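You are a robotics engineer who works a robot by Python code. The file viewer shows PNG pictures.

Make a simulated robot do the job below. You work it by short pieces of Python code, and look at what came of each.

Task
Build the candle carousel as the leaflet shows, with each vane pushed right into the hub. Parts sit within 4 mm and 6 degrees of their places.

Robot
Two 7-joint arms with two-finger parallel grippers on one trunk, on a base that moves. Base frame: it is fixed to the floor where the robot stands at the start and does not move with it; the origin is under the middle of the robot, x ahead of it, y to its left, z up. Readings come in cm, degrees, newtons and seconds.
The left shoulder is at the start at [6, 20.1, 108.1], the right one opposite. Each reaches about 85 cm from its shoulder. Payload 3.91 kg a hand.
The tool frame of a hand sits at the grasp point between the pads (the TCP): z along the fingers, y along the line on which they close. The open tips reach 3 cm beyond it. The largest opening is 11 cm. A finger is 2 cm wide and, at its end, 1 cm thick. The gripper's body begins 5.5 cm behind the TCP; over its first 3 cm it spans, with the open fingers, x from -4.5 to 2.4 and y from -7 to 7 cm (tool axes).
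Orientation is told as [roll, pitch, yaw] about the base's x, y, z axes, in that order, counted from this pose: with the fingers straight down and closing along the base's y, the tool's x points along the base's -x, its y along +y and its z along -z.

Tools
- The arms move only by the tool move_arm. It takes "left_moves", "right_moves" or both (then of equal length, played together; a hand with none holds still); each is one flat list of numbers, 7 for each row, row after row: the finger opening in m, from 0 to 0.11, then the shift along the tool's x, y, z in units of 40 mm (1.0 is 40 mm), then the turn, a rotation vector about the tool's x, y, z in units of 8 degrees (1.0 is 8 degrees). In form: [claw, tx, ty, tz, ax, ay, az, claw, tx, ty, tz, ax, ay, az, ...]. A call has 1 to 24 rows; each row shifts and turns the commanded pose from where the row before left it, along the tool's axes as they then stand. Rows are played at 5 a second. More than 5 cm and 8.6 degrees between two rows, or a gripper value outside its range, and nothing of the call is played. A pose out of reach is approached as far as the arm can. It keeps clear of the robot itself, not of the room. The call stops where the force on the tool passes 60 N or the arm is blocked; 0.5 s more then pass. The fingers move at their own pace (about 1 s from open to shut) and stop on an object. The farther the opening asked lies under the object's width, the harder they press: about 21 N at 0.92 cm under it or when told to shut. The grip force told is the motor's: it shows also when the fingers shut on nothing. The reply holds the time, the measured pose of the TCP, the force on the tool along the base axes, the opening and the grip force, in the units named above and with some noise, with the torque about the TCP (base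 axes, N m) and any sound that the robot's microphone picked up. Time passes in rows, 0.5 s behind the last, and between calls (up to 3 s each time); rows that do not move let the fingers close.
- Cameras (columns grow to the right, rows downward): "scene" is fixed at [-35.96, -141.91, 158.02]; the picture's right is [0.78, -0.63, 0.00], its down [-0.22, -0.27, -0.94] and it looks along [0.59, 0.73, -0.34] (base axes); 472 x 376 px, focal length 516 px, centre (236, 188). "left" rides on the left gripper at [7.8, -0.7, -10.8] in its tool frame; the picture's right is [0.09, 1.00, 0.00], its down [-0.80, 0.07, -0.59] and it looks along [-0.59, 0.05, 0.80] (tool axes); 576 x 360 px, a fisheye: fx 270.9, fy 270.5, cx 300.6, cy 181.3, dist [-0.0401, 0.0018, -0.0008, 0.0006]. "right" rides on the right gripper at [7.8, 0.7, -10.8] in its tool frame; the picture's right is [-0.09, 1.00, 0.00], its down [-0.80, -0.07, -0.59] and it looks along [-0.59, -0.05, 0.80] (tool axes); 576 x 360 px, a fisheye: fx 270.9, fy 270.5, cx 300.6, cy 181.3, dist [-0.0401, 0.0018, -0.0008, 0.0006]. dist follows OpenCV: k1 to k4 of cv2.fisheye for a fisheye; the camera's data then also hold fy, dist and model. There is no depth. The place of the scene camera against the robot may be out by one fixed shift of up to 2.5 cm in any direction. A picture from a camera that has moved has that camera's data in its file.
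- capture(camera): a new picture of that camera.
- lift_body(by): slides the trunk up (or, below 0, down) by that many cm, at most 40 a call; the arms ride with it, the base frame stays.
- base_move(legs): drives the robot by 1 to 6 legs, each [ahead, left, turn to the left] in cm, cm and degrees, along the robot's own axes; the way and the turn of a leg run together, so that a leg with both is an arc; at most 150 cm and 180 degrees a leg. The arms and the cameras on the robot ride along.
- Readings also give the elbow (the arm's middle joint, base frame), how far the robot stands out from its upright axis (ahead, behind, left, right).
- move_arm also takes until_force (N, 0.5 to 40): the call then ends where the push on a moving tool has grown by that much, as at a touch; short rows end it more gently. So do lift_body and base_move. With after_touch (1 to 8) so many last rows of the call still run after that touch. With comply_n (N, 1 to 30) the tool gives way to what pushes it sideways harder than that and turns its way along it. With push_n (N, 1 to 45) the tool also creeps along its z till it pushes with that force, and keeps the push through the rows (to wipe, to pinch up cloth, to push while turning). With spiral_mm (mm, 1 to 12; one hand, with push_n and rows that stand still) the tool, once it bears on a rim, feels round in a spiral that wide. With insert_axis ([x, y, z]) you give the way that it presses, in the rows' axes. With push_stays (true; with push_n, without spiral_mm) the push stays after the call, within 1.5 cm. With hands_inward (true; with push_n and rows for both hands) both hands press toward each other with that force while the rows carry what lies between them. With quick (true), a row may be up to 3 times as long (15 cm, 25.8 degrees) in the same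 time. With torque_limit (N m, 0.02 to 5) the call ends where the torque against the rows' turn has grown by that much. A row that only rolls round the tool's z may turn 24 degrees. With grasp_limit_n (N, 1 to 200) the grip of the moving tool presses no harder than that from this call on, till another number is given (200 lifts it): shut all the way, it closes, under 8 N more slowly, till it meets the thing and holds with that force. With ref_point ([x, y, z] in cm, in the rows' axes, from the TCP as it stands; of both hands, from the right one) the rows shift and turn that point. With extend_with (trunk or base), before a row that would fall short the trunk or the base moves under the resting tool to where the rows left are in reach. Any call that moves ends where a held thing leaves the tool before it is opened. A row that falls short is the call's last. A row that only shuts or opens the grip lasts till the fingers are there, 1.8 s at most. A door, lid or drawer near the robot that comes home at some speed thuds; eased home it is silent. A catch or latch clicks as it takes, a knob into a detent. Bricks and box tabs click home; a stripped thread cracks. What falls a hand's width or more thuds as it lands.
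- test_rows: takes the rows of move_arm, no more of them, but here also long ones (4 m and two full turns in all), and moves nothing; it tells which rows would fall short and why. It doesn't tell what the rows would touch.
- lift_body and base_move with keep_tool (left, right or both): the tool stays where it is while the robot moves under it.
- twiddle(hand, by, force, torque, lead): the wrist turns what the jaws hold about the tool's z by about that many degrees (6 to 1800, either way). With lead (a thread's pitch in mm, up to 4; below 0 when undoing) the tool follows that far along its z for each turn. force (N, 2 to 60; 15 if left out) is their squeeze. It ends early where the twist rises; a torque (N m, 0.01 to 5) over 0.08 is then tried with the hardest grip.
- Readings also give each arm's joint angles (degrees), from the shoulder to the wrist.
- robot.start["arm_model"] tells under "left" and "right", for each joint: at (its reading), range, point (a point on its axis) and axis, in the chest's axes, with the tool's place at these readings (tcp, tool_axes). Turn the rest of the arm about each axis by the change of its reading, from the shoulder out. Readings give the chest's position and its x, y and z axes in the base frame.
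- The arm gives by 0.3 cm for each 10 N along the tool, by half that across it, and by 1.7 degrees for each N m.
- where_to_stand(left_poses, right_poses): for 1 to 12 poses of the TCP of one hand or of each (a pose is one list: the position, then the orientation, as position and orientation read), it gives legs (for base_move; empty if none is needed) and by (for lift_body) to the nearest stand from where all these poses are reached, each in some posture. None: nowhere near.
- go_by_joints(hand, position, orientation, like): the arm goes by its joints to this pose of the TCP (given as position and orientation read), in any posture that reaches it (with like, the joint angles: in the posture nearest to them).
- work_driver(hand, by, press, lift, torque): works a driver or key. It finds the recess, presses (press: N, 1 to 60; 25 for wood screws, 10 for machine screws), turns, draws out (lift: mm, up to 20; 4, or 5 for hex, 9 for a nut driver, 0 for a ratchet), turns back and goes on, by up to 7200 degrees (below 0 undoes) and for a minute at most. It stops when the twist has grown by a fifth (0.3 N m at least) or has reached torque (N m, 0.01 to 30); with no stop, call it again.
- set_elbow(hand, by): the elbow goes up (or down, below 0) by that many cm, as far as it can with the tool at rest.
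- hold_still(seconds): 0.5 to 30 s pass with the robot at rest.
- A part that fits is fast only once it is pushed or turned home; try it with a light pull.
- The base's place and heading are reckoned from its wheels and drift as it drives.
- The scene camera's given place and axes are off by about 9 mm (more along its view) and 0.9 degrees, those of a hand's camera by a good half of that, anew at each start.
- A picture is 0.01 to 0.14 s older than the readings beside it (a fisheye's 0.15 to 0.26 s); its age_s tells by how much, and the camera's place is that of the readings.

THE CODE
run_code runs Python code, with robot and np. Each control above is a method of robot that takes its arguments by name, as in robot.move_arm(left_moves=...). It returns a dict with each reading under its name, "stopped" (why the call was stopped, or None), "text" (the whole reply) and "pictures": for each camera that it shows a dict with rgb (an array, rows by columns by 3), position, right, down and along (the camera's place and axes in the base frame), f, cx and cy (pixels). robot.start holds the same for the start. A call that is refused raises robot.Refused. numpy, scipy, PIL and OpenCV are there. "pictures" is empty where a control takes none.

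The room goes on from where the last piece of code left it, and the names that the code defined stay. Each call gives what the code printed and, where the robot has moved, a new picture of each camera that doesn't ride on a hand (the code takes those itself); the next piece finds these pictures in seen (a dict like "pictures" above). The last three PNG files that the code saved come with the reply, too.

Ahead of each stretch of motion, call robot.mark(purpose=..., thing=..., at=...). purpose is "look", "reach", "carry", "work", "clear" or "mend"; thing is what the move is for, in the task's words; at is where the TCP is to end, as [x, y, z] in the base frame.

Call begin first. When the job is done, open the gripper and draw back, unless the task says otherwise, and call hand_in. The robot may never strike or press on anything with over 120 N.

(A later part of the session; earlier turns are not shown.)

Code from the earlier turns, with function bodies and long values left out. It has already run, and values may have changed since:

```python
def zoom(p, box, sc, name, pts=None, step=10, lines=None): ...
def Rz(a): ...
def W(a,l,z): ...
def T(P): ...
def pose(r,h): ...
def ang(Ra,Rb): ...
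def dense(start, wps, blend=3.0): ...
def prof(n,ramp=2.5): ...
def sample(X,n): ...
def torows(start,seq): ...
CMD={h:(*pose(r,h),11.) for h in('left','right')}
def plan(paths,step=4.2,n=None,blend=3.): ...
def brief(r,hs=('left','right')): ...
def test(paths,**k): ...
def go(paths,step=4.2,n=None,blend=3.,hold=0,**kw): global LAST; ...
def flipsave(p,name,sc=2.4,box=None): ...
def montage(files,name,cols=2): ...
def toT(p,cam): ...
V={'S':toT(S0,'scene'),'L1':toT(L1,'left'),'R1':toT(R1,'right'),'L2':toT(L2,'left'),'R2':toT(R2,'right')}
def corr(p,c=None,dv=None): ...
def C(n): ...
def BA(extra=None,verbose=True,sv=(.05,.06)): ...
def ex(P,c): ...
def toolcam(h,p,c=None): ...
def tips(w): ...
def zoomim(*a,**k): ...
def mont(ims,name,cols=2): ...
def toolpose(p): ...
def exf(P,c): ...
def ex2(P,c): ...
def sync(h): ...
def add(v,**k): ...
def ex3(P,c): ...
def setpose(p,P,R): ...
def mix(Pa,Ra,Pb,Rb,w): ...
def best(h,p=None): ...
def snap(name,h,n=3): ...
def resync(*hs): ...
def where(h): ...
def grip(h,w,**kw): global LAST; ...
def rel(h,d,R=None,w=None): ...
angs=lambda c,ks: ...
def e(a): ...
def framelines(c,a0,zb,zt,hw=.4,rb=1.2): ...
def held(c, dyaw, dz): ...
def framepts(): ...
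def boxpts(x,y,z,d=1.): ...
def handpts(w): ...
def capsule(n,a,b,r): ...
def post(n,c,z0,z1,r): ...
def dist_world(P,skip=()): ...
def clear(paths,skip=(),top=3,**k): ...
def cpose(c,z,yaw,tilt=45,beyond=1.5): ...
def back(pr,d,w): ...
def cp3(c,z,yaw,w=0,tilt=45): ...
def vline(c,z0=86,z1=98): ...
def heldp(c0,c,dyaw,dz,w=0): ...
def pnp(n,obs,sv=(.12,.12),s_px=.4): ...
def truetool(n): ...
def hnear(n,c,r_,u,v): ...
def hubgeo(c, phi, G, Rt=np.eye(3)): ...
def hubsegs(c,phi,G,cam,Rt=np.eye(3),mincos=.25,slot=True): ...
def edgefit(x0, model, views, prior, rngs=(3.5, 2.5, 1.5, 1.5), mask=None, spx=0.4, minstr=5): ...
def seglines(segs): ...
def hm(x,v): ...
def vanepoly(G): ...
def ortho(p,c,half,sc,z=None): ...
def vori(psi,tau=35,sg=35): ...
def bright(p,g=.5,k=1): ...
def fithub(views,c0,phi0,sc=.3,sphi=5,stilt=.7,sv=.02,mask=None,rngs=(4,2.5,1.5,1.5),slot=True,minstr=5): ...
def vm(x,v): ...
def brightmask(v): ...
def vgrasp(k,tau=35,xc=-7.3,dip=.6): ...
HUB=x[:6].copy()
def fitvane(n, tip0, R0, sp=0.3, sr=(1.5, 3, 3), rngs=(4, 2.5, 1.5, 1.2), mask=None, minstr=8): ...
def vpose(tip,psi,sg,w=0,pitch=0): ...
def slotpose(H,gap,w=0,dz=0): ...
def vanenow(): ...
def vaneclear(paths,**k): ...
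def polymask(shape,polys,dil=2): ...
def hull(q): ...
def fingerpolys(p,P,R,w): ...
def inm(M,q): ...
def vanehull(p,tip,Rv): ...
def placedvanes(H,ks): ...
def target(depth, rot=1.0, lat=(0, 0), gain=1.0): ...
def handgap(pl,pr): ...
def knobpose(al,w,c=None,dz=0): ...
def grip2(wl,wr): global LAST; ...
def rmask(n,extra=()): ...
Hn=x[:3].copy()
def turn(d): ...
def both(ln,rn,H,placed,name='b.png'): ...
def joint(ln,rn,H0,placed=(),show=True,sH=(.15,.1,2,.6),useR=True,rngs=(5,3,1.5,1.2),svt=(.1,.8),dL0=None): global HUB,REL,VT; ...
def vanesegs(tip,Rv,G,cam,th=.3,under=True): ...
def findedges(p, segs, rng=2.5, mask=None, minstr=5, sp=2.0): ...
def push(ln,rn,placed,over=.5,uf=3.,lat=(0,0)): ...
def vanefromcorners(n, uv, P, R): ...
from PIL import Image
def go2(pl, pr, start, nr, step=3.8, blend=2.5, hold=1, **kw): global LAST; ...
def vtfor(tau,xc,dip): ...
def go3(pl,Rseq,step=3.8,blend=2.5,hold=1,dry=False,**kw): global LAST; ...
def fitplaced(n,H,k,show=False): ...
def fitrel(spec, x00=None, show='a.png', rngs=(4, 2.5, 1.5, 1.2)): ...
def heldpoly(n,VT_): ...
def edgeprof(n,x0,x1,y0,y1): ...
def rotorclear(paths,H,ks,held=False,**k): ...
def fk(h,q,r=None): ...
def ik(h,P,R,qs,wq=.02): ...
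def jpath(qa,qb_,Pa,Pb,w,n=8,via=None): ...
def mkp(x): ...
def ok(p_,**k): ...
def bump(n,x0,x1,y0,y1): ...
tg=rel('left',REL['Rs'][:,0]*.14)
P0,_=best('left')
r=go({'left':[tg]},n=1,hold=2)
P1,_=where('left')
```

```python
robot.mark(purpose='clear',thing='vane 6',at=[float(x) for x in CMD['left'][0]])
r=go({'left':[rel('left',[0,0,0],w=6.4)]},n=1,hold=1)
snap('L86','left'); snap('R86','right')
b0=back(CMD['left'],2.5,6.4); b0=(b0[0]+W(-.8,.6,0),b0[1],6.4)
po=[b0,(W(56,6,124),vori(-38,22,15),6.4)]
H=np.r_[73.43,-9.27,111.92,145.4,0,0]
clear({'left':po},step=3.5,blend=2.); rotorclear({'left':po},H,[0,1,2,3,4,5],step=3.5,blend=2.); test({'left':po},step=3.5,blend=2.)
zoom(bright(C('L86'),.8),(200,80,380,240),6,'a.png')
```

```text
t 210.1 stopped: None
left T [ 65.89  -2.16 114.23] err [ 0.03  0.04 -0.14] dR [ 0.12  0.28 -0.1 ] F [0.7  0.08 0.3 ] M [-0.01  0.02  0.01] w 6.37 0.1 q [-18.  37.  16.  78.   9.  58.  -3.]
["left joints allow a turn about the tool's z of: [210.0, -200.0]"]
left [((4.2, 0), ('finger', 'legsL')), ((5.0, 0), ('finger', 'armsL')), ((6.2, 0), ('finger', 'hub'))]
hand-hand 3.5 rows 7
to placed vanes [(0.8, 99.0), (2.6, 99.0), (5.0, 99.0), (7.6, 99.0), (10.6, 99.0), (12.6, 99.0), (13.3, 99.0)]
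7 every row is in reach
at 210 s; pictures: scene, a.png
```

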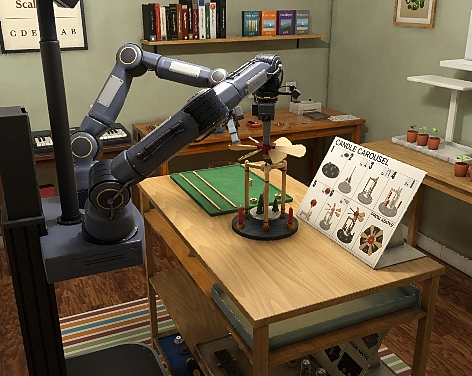

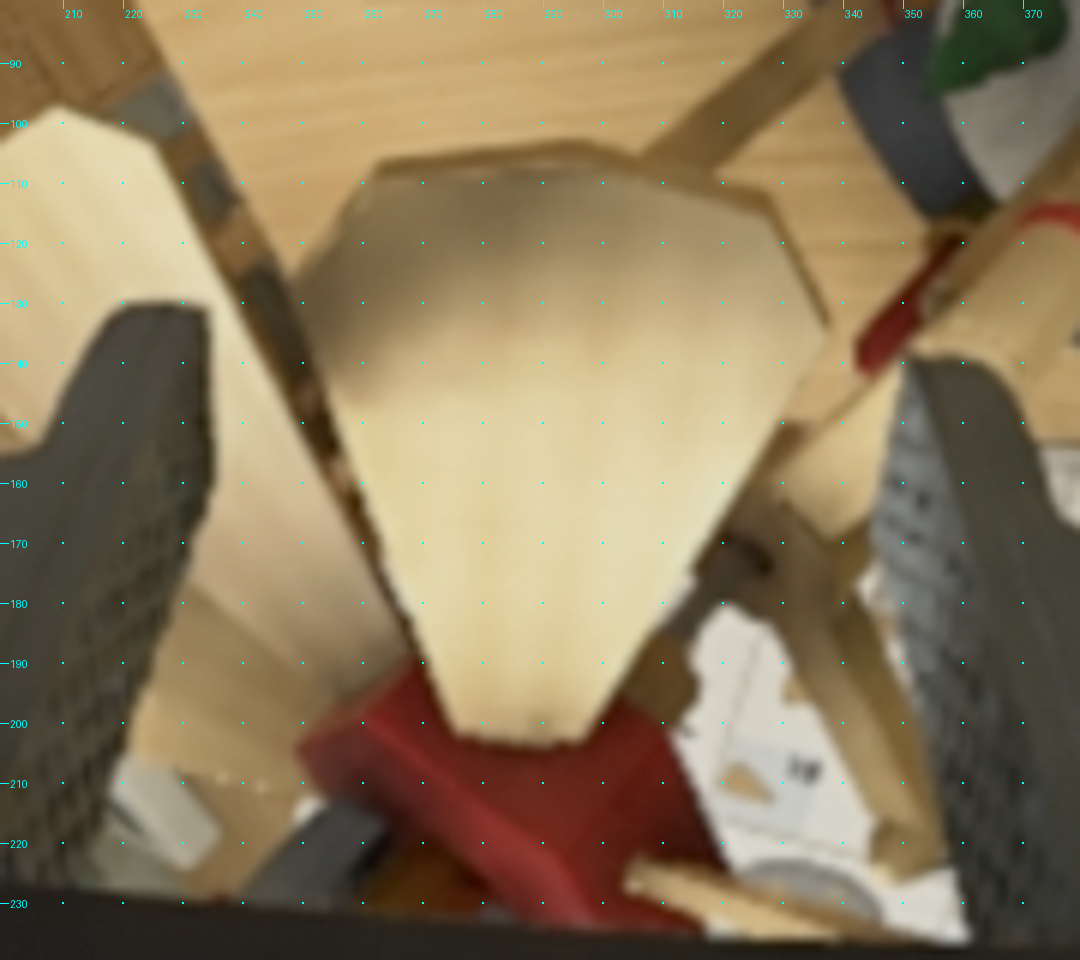

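```python
po=[b0,(W(57,5,123),vori(-38,26,15),6.4)]
robot.mark(purpose='clear',thing='candle carousel',at=[float(x) for x in po[-1][0]])
r=go({'left':po},step=3.2,blend=2.,hold=1)
snap('L87','left',6); snap('R87','right',6); where('left'); where('right')
zoom(C('L87'),(160,60,440,240),5,'a.png'); zoom(bright(C('R87'),.85),(230,60,390,190),9,'b.png')
```

```text
t 211.9 stopped: None
left T [ 57.08   5.11 122.87] err [ 0.08  0.11 -0.13] dR [0.07 0.48 0.12] F [-0.08  0.29 -0.2 ] M [-0.    0.04 -0.02] w 6.37 0.1 q [-26.  13.  15.  91.  -5.  63.   5.]
["left joints allow a turn about the tool's z of: [220.0, -170.0]"]
left at [ 57.02   5.06 122.92] rpy [-16.82 -24.61 -30.54] vs cmd [ 0.02  0.06 -0.08] [0.06 0.49 0.17]
right at [ 73.35  -9.28 116.49] rpy [ -0.34   0.1  150.01] vs cmd [ 0.13 -0.27  0.1 ] [ 0.3  -0.58 -0.06]
at 212 s; pictures: scene, a.png, b.png
```

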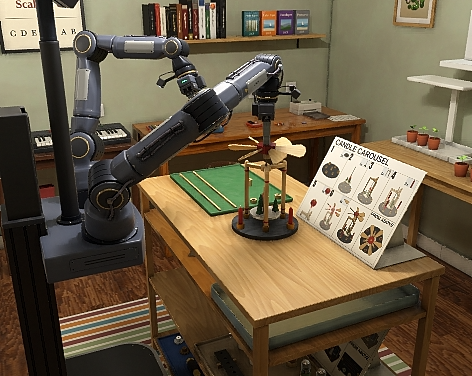

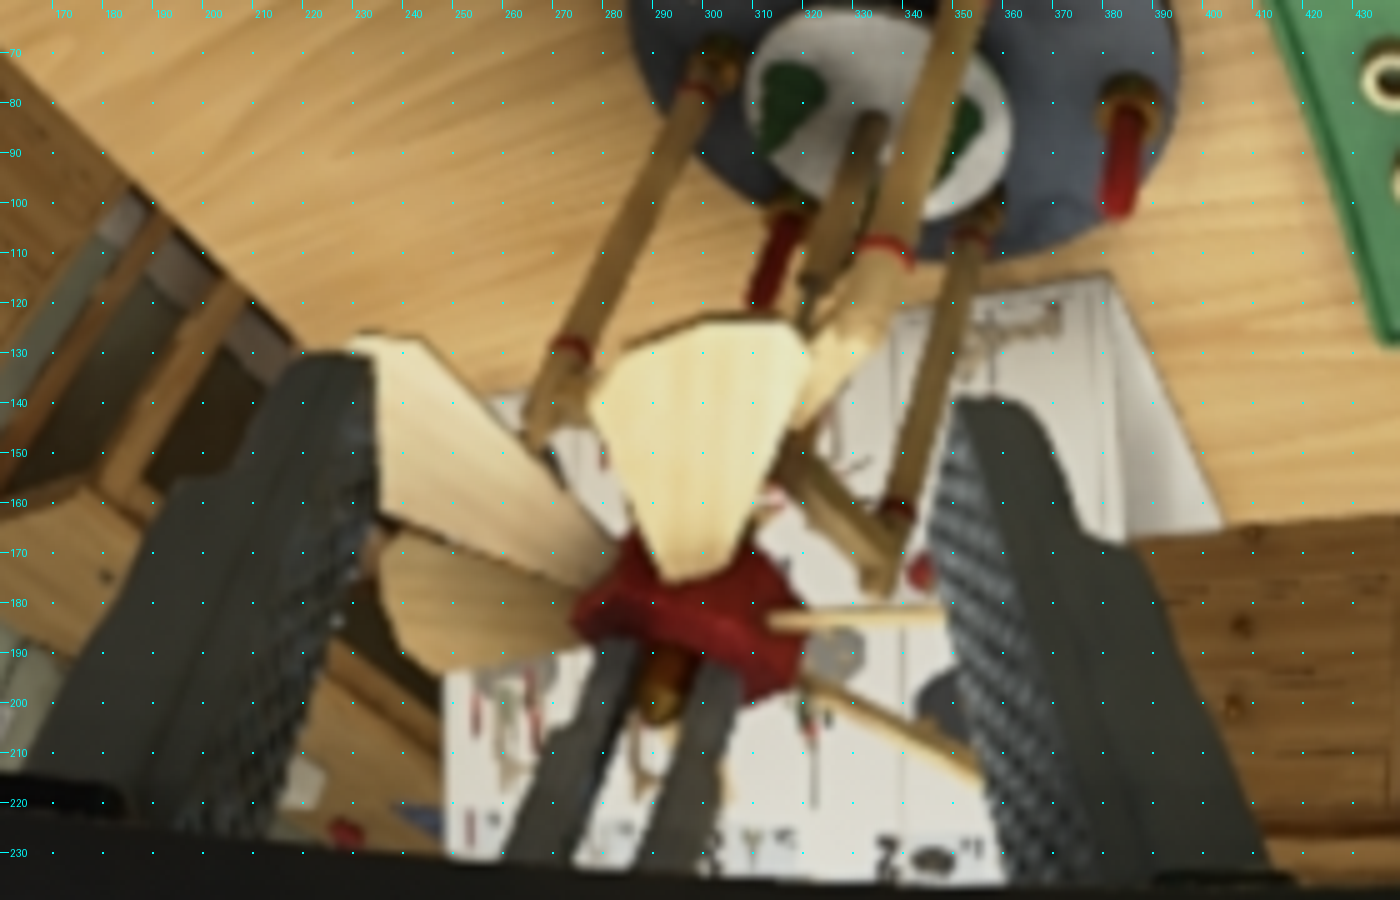

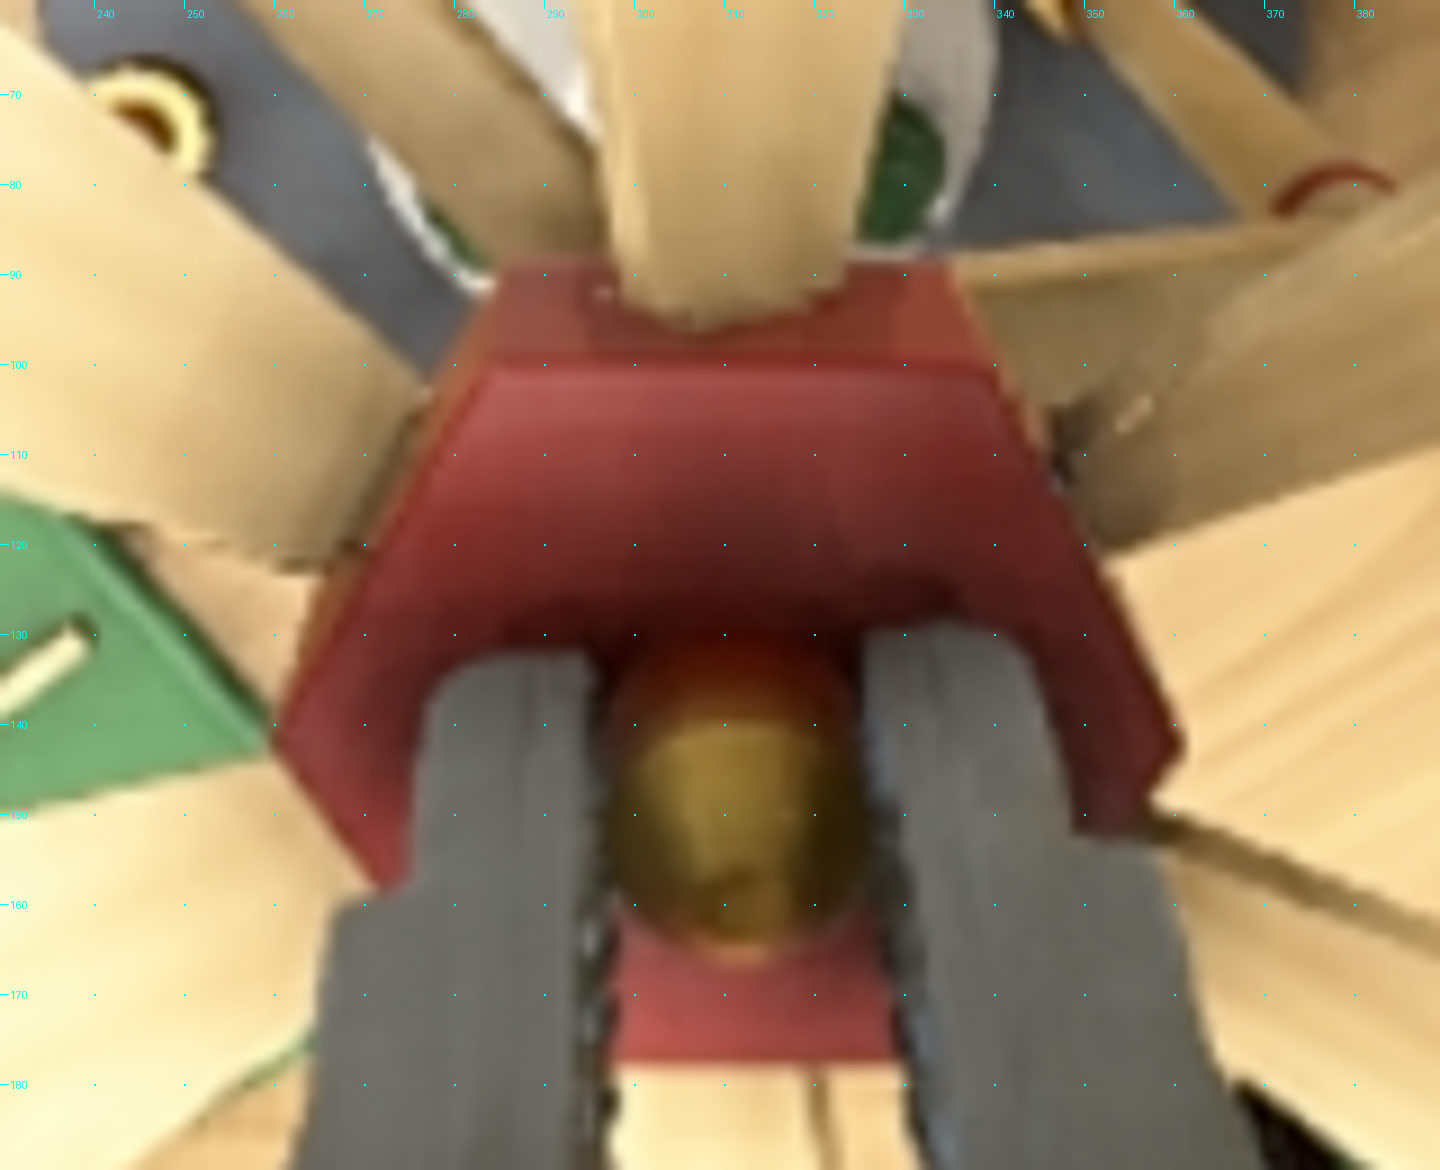

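```python
HR=np.array([73.43,-9.24,111.93,145.4,-.2,-.7]); 
HL=fithub(['L87'],HR[:3],145.4,slot=False,mask={'L87':lambda q,X,key:False})[0][:6]
rf=fingerpolys(C('L87'),*toolpose(V['R87']),1.7)
for k,nm in((0,6),(1,5),(2,4),(3,3),(4,2),(5,1)):
    print('vane',nm,end=': ')
    spec={'R87':(HR,k,1.7,[],list(range(6)))}
    if k in(0,1,2): spec['L87']=(np.r_[HL[:3],145.4,0,0],k,6.37,rf,list(range(6)))
    if k==5: spec['L86']=(np.r_[73.4,-9.45,112.05,145.4,0,-.5],k,6.37,[],list(range(6)))
    x=fitrel(spec,x00=np.r_[0,0,0,.8,-3,-2],show={0:'a.png',1:'b.png',5:'c.png'}.get(k))
```

```text
hub [ 73.4   -9.49 111.92 145.21   0.12   0.62] +- [0.11 0.1  0.08 0.82 0.5  0.52] {'L87': 58} 15.3
vane 6: in by -0.13 lat [0.02 0.01] rpy [ 0.76 -1.69 -0.31] total 1.9 +- [0.12 0.76 0.7  0.66] {'R87': 130, 'L87': 102} 32.3
   R87 [ 73.36  -9.28 111.89 145.23   0.33  -1.07]
   L87 [ 73.42  -9.52 111.89 145.11  -0.03   0.02]
vane 5: in by -0.05 lat [0.02 0.02] rpy [ 1.14 -1.16 -1.83] total 2.4 +- [0.04 0.34 0.27 0.36] {'R87': 226, 'L87': 116} 53.7
   R87 [ 73.36  -9.28 111.9  145.2    0.28  -1.06]
   L87 [ 73.41  -9.52 111.86 145.21   0.23  -0.03]
vane 4: in by 0.00 lat [ 0.02 -0.01] rpy [ 3.73 -2.02 -1.56] total 4.5 +- [0.04 0.36 0.33 0.44] {'R87': 218, 'L87': 94} 52.5
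   R87 [ 73.35  -9.27 111.87 145.42   0.34  -0.88]
   L87 [ 73.39  -9.5  111.84 144.3   -0.03  -0.83]
vane 3: in by 0.32 lat [-0.04 -0.03] rpy [ 0.26 -1.99 -3.1 ] total 3.7 +- [0.09 1.77 2.21 1.5 ] {'R87': 199} 24.6
   R87 [ 73.37  -9.27 111.89 145.67  -0.47  -0.51]
vane 2: in by -0.12 lat [ 0. -0.] rpy [ 0.94 -4.33 -3.6 ] total 5.7 +- [0.03 0.84 0.61 0.24] {'R87': 257} 32.3
   R87 [ 73.36  -9.28 111.88 145.38   0.24  -0.96]
vane 1: in by -0.00 lat [-0.03 -0.  ] rpy [-0.72 -1.52 -2.84] total 3.3 +- [0.03 0.45 0.42 0.29] {'R87': 204, 'L86': 77} 34.0
   R87 [ 73.36  -9.28 111.89 145.59  -0.09  -0.84]
   L86 [ 73.41  -9.54 111.93 145.7   -0.22  -0.56]
at 212 s; pictures: a.png, b.png, c.png
```

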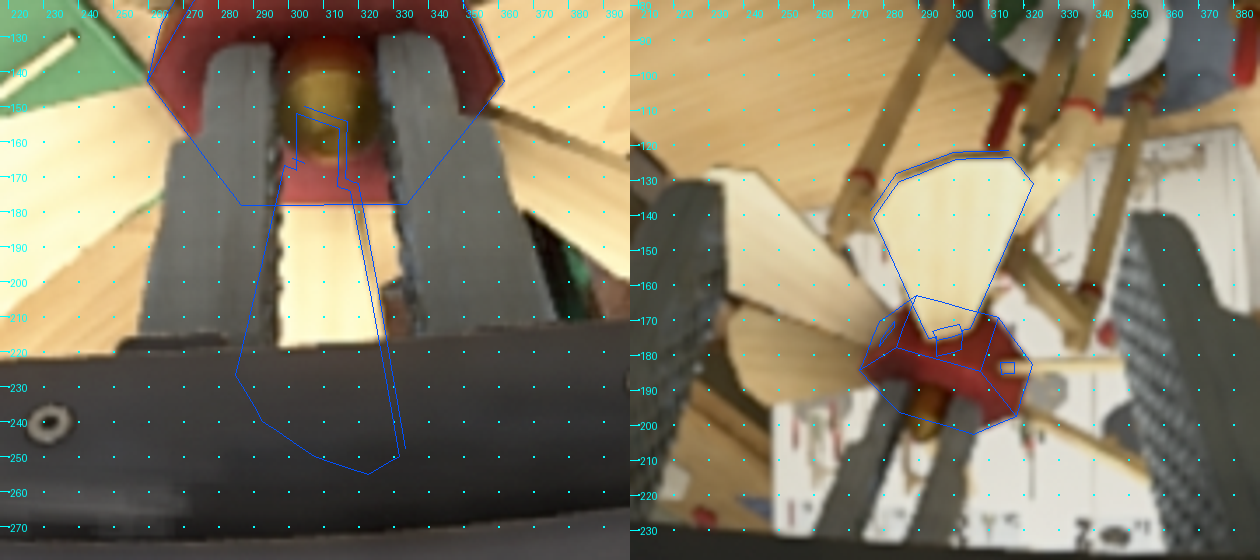

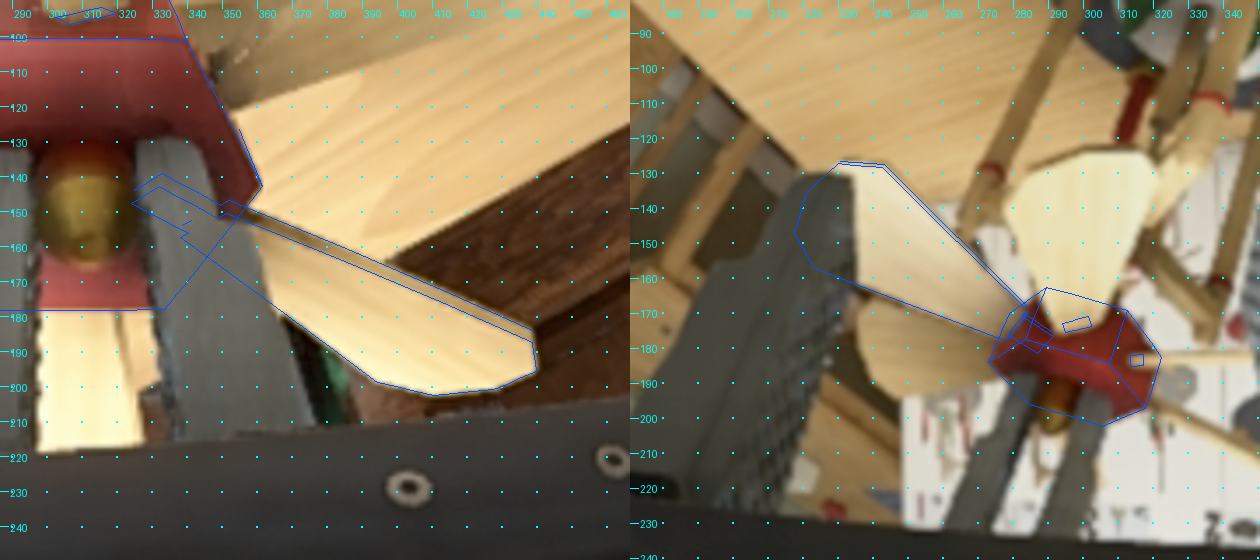

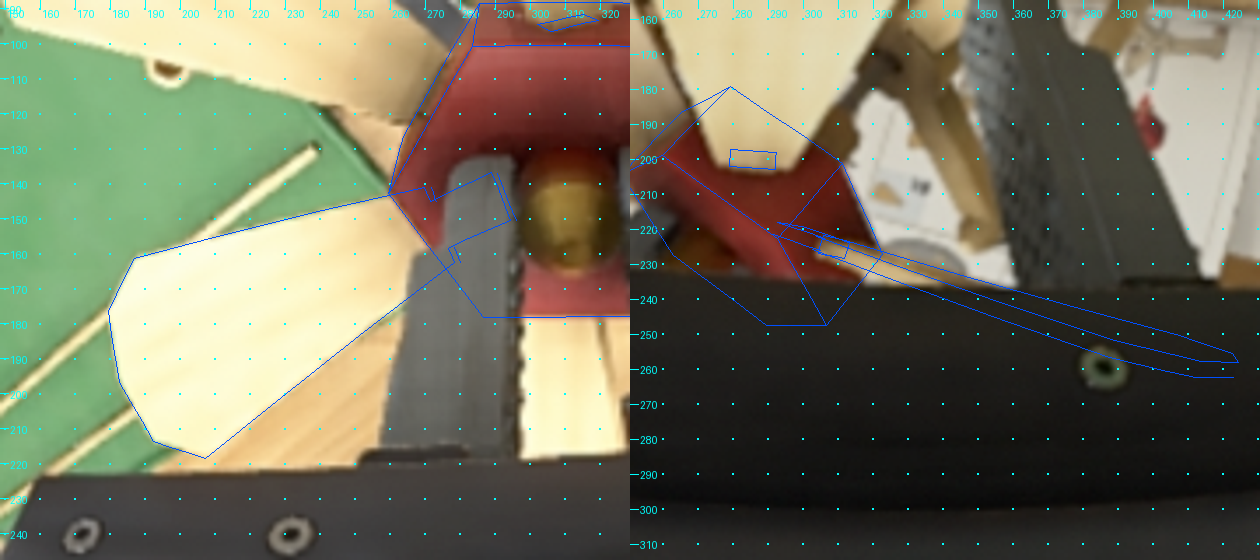

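```python
x=fitrel({'R87':(HR,4,1.7,[],list(range(6))),'L87':(np.r_[73.41,-9.52,111.88,145.3,0,-.3],4,6.37,rf,list(range(6)))},x00=np.r_[-.05,0,0,.8,-3.5,-3],show='a.png')
for n,k,al in(('R64',1,[0,1,2]),('R68',2,[0,1,2,3]),('R76',3,[0,1,2,3,4]),('R77',4,[1,2,3,4,5])):
    Hq=fithub([n],Hn,145.,mask=rmask(n))[0][:6]; print(n,end=' '); fitrel({n:(Hq,k,1.7,[],al)},x00=np.r_[-.05,0,0,.8,-3.5,-3],show=None)
mont([zoomim(bright(C(n),.85),(252,92,292,132),11) for n in('R64','R68','R76','R87')],'b.png')
mont([zoomim(bright(C(n),.85),(135,25,205,105),6) for n in('R64','R68','R76','R87')],'c.png')
```

```text
in by -0.17 lat [ 0.01 -0.01] rpy [ 3.03 -4.95 -3.62] total 6.8 +- [0.02 0.54 0.45 0.23] {'R87': 258, 'L87': 77} 48.9
   R87 [ 73.35  -9.28 111.87 145.36   0.55  -0.98]
   L87 [ 73.42  -9.53 111.83 144.47  -0.66  -1.05]
hub [ 73.27  -8.96 111.9  144.82  -0.4    0.66] +- [0.02 0.02 0.03 0.21 0.33 0.23] {'R64': 150} 29.1
R64 in by -0.07 lat [-0.01 -0.01] rpy [ 3.11 -5.93 -3.57] total 7.6 +- [0.02 0.84 0.58 0.23] {'R64': 246} 25.8
   R64 [ 73.3   -8.97 111.86 145.02  -0.71   0.46]
hub [ 73.18  -9.14 111.92 144.91   0.23   1.05] +- [0.02 0.02 0.03 0.21 0.26 0.25] {'R68': 174} 42.7
R68 in by 0.01 lat [-0.03 -0.01] rpy [-1.15 -3.24 -3.14] total 4.7 +- [0.03 1.1  0.74 0.23] {'R68': 252} 39.9
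   R68 [ 73.24  -9.13 111.82 144.94   0.61   0.68]
hub [ 73.24  -9.26 111.97 145.66  -0.04   0.45] +- [0.02 0.02 0.03 0.2  0.21 0.26] {'R76': 163} 33.0
R76 in by -0.14 lat [-0.01 -0.  ] rpy [ 2.35 -4.14 -3.55] total 5.9 +- [0.02 0.84 0.56 0.24] {'R76': 231} 30.6
   R76 [ 73.24  -9.26 111.97 145.79  -0.16   0.47]
hub [ 73.44  -9.24 111.93 145.43  -0.19  -0.7 ] +- [0.02 0.02 0.03 0.2  0.33 0.23] {'R77': 155} 35.2
R77 in by -0.10 lat [-0.01 -0.  ] rpy [ 0.2  -3.36 -3.25] total 4.7 +- [0.03 0.83 0.61 0.24] {'R77': 257} 27.6
   R77 [ 73.43  -9.23 111.9  145.51  -0.48  -0.5 ]
at 212 s; pictures: a.png, b.png, c.png
```

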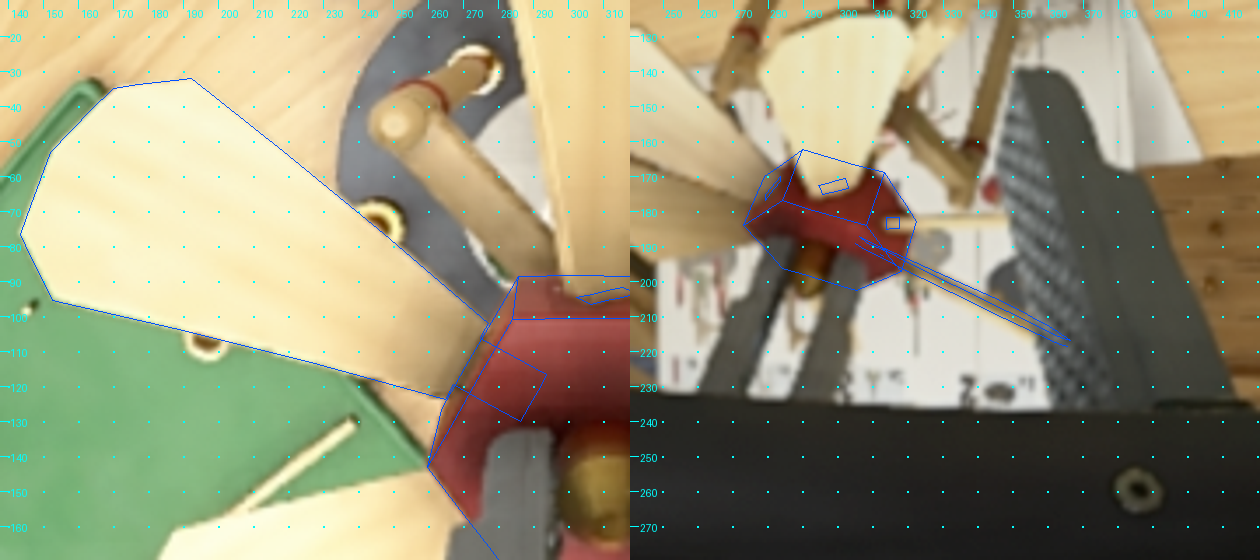

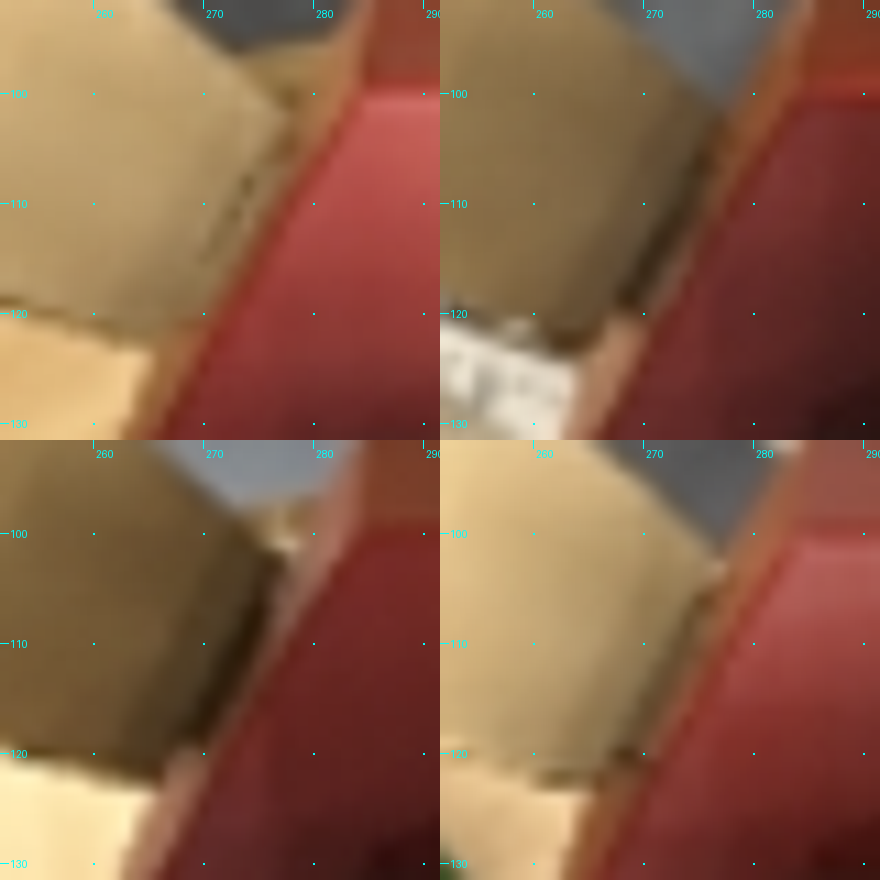

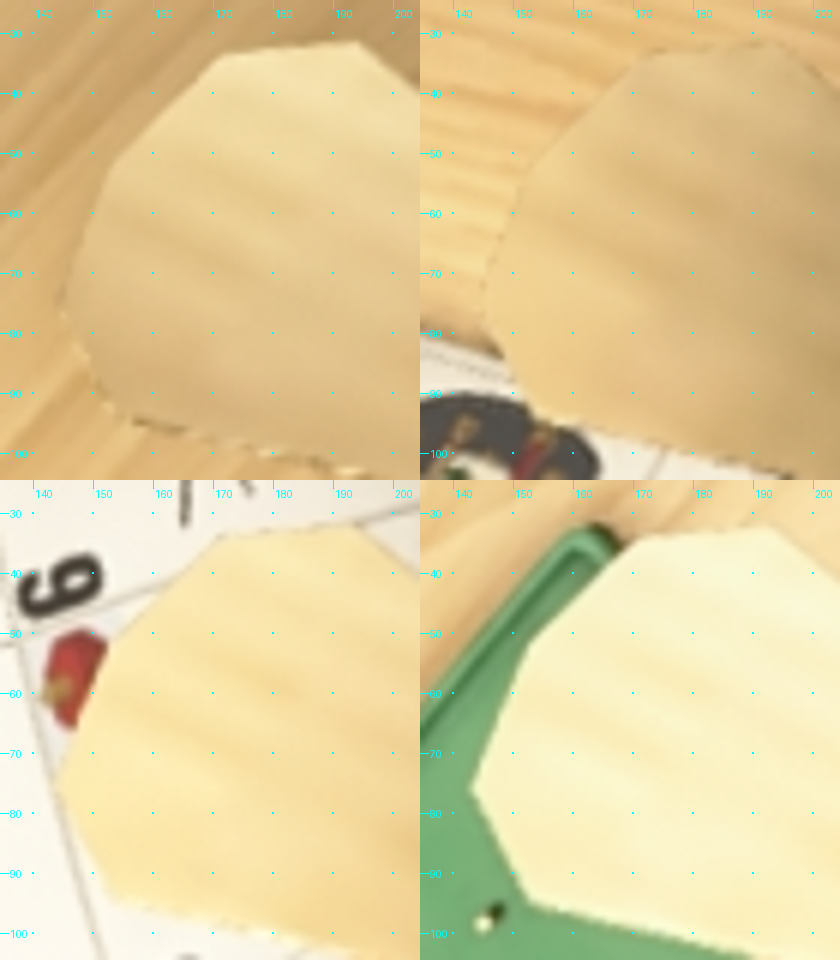

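```python
pr=[rel('right',[0,0,5],w=4.),rel('right',[-6,-5,12],w=4.)]
test({'right':pr},step=3.2,blend=2.); clear({'right':pr},step=3.2,blend=2.)
robot.mark(purpose='clear',thing='hub',at=[float(x) for x in pr[-1][0]])
r=go({'right':[rel('right',[0,0,0],w=4.)]},n=1)
r=go({'right':pr},step=3.2,blend=2.,hold=1)
snap('R88','right',6); snap('L88','left',6); where('right')
zoom(C('R88'),(140,0,460,240),4.5,'a.png'); zoom(bright(C('L88'),.9),(180,10,440,240),5,'b.png')
```

```text
7 every row is in reach
right [((1.3, 0), ('finger', 'hub')), ((3.3, 0), ('finger', 'rod')), ((8.1, 0), ('finger', 'armsF'))]
hand-hand 13.1 rows 7
t 212.6 stopped: None
right T [ 73.28  -9.31 116.43] err [ 0.06 -0.29  0.04] dR [ 0.32 -0.47 -0.07] F [ 0.9  -0.28  0.  ] M [0.06 0.02 0.02] w 3.99 0.0 q [  11.   46.   58.   56.  -55.  104. -118.]
["right joints allow a turn about the tool's z of: [310.0, -50.0]"]
t 215.0 stopped: None
right T [ 67.24 -14.42 128.28] err [ 0.01 -0.4  -0.11] dR [ 0.32 -0.47 -0.07] F [-0.06 -1.36  0.2 ] M [-0.01  0.02 -0.02] w 3.99 0.2 q [   4.   30.   41.   49.  -40.  114. -130.]
["right joints allow a turn about the tool's z of: [320.0, -40.0]"]
right at [ 67.22 -14.34 128.25] rpy [ -0.36   0.01 150.04] vs cmd [-0.   -0.32 -0.14] [ 0.37 -0.51 -0.03]
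at 215 s; pictures: scene, a.png, b.png
```

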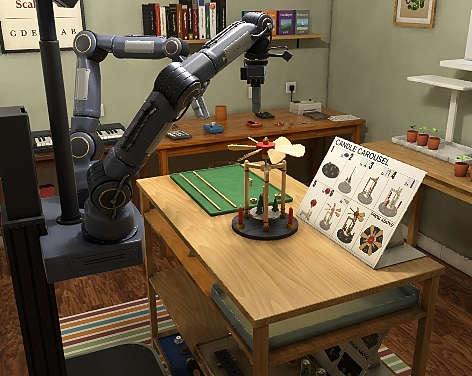

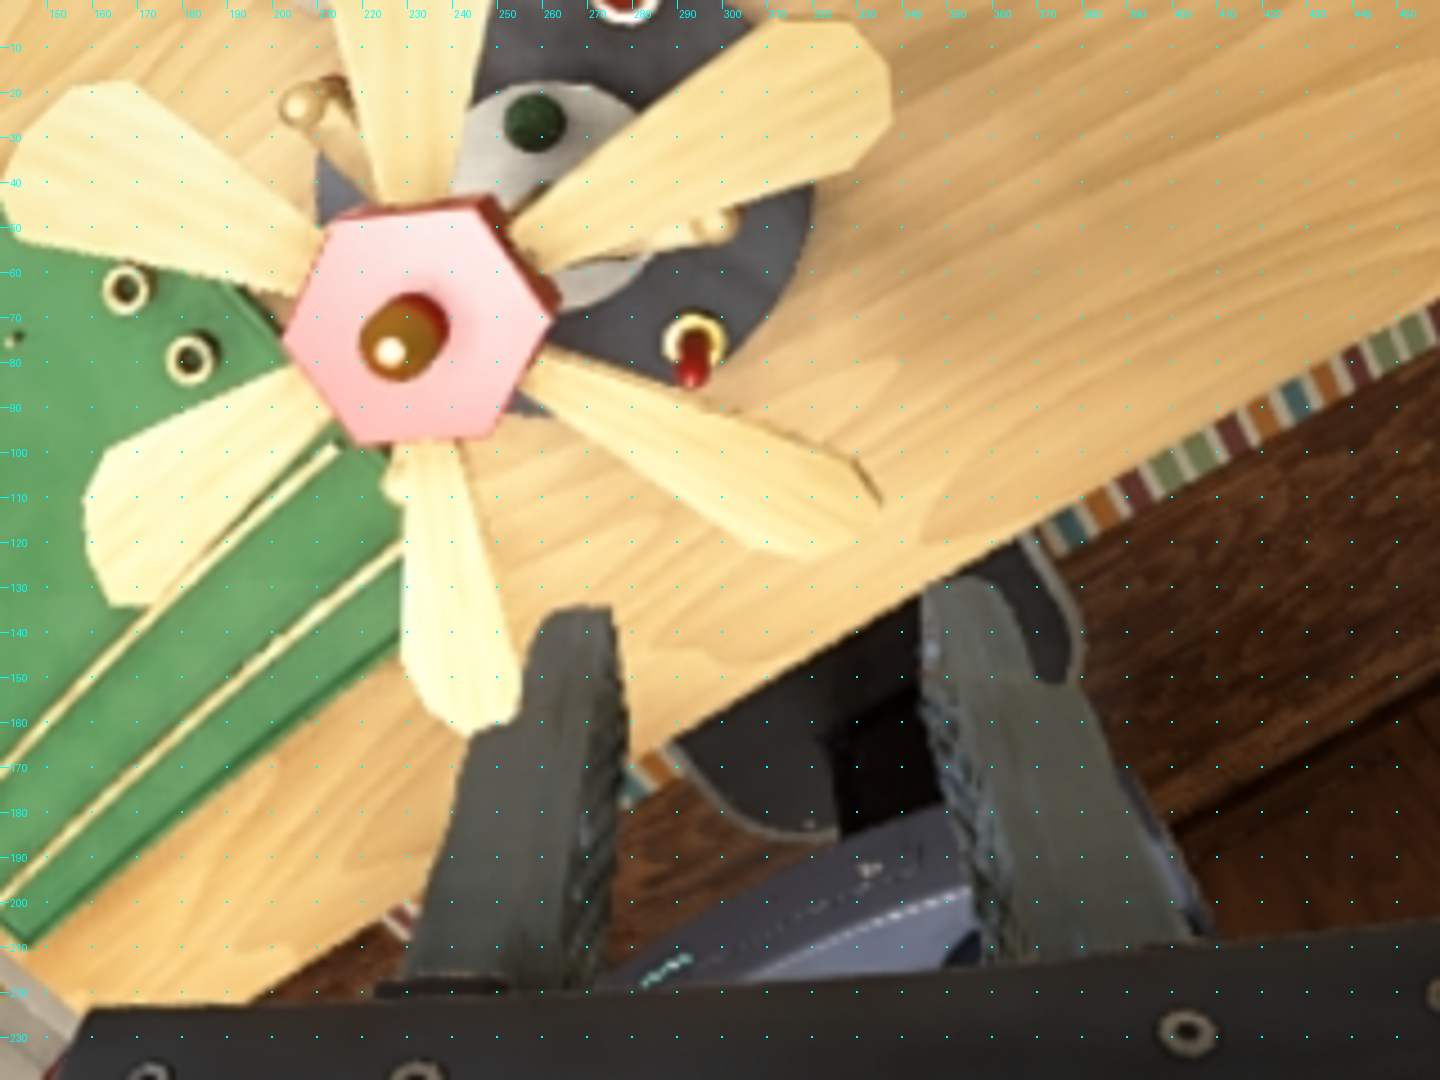

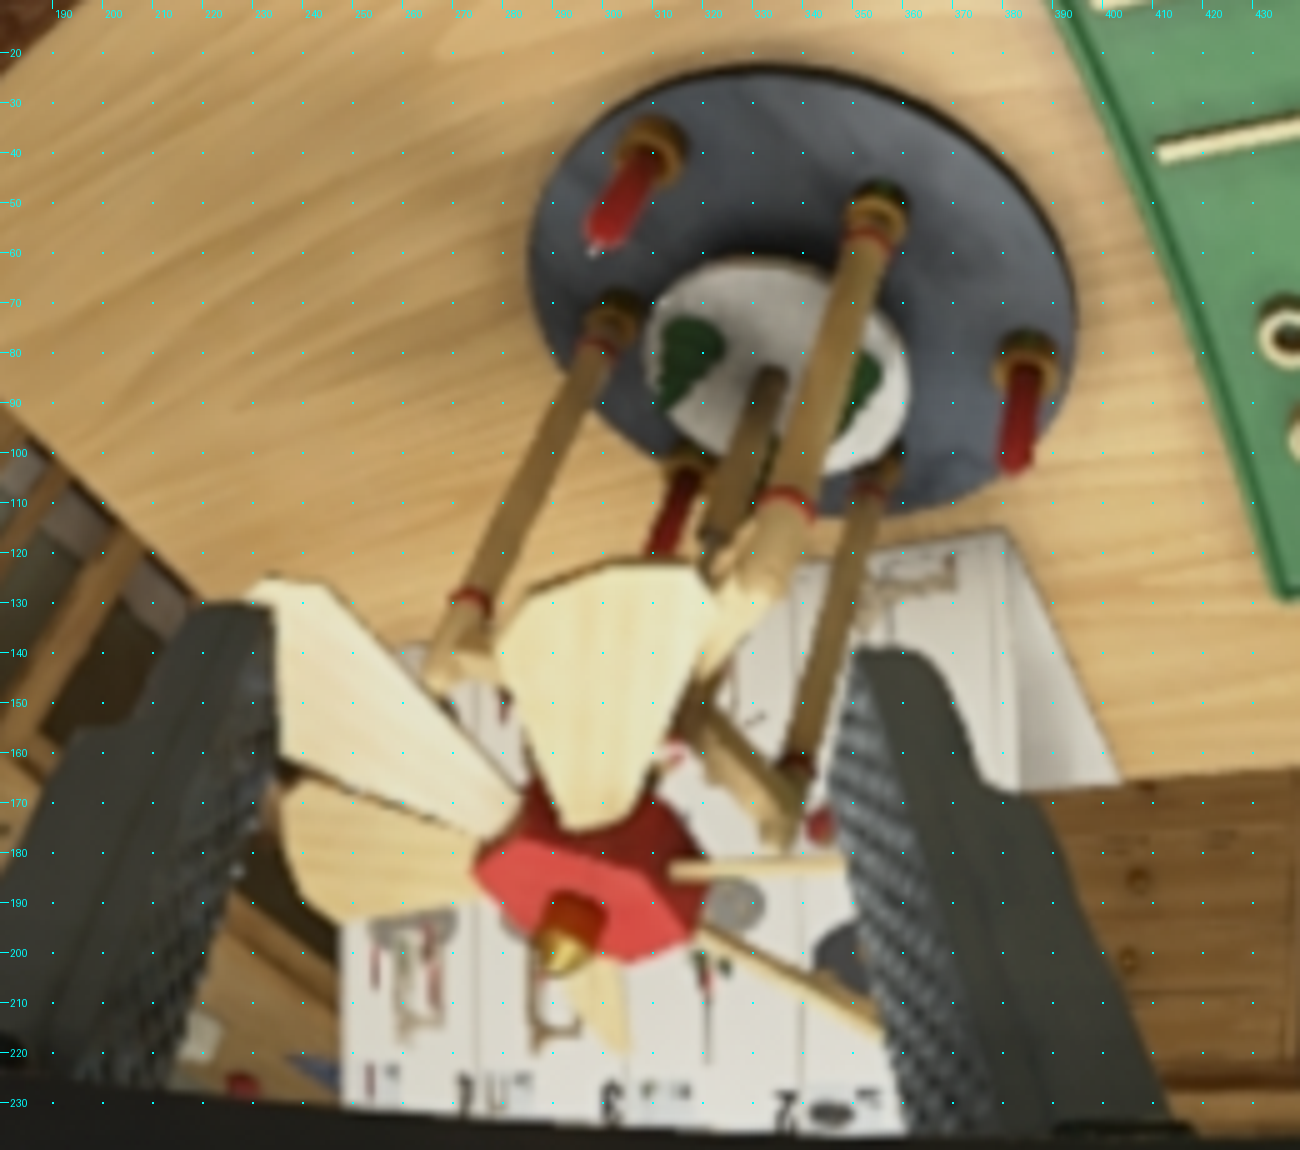

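```python
LAST=robot.hold_still(seconds=4); print(LAST.get('sound'),LAST['stopped'])
snap('R89','right',6); snap('L89','left',6)
Hf=fithub(['R89','L89'],np.array([73.35,-9.25,111.9]),145.4,slot=False,sv=.1)[0][:6]
for k,nm in((0,6),(1,5),(2,4),(3,3),(4,2),(5,1)):
    print('vane',nm,end=': ')
    Hq=np.r_[Hf[:4],0,0]; spec={'R89':(Hq,k,4.,[],list(range(6)))}
    if k!=3: spec['L89']=(Hq,k,6.37,[],list(range(6)))
    x=fitrel(spec,x00=np.r_[0,0,0,.8,-2.5,-2],show={4:'a.png'}.get(k))
s=robot.capture(camera='scene')['pictures']['scene']['rgb']
Image.fromarray(s[120:275,160:430].astype(np.uint8)).resize((1350,775),Image.LANCZOS).save('b.png')
```

```text
None None
hub [ 73.19  -9.2  111.79 145.34   0.35  -0.42] +- [0.09 0.09 0.09 0.39 0.32 0.32] {'R89': 105, 'L89': 66} 33.9
vane 6: in by 0.06 lat [0.01 0.  ] rpy [ 1.   -1.88 -1.23] total 2.5 +- [0.06 0.46 0.36 0.45] {'R89': 137, 'L89': 116} 31.3
   R89 [ 73.12  -9.09 111.73 145.31   0.26  -0.26]
   L89 [ 73.24  -9.38 111.97 145.39  -0.05  -0.43]
vane 5: in by -0.01 lat [-0.   -0.01] rpy [ 1.13 -2.26 -2.61] total 3.6 +- [0.04 0.47 0.44 0.43] {'R89': 181, 'L89': 133} 47.6
   R89 [ 73.13  -9.09 111.7  145.12   0.03  -0.69]
   L89 [ 73.23  -9.37 111.96 145.87   0.26  -0.3 ]
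vane 4: in by 0.09 lat [-0.03 -0.03] rpy [ 2.34 -1.63 -2.53] total 3.8 +- [0.03 0.6  0.46 0.43] {'R89': 178, 'L89': 110} 47.4
   R89 [ 73.13  -9.11 111.76 145.84  -0.17  -0.08]
   L89 [ 73.21  -9.35 111.98 144.86   0.3   -0.5 ]
vane 3: in by 0.06 lat [-0.03 -0.01] rpy [ 0.5   0.74 -1.73] total 1.9 +- [0.12 2.61 3.49 1.35] {'R89': 125} 19.6
   R89 [ 73.13  -9.09 111.72 145.45   0.15  -0.49]
vane 2: in by -0.22 lat [-0.02 -0.04] rpy [ 4.84 -3.06 -2.99] total 6.5 +- [0.05 0.6  0.55 0.46] {'R89': 160, 'L89': 92} 35.1
   R89 [ 73.11  -9.08 111.7  145.63   0.31   0.05]
   L89 [ 73.22  -9.35 111.97 145.62  -0.07  -0.3 ]
vane 1: in by 0.15 lat [-0.   -0.01] rpy [ 5.85 -0.65 -0.91] total 6.0 +- [0.07 0.82 0.53 0.56] {'R89': 164, 'L89': 72} 39.5
   R89 [ 73.12  -9.1  111.73 145.3    0.15  -0.38]
   L89 [ 73.22  -9.35 111.98 145.65   0.02  -0.38]
at 219 s; pictures: scene, a.png, b.png
```

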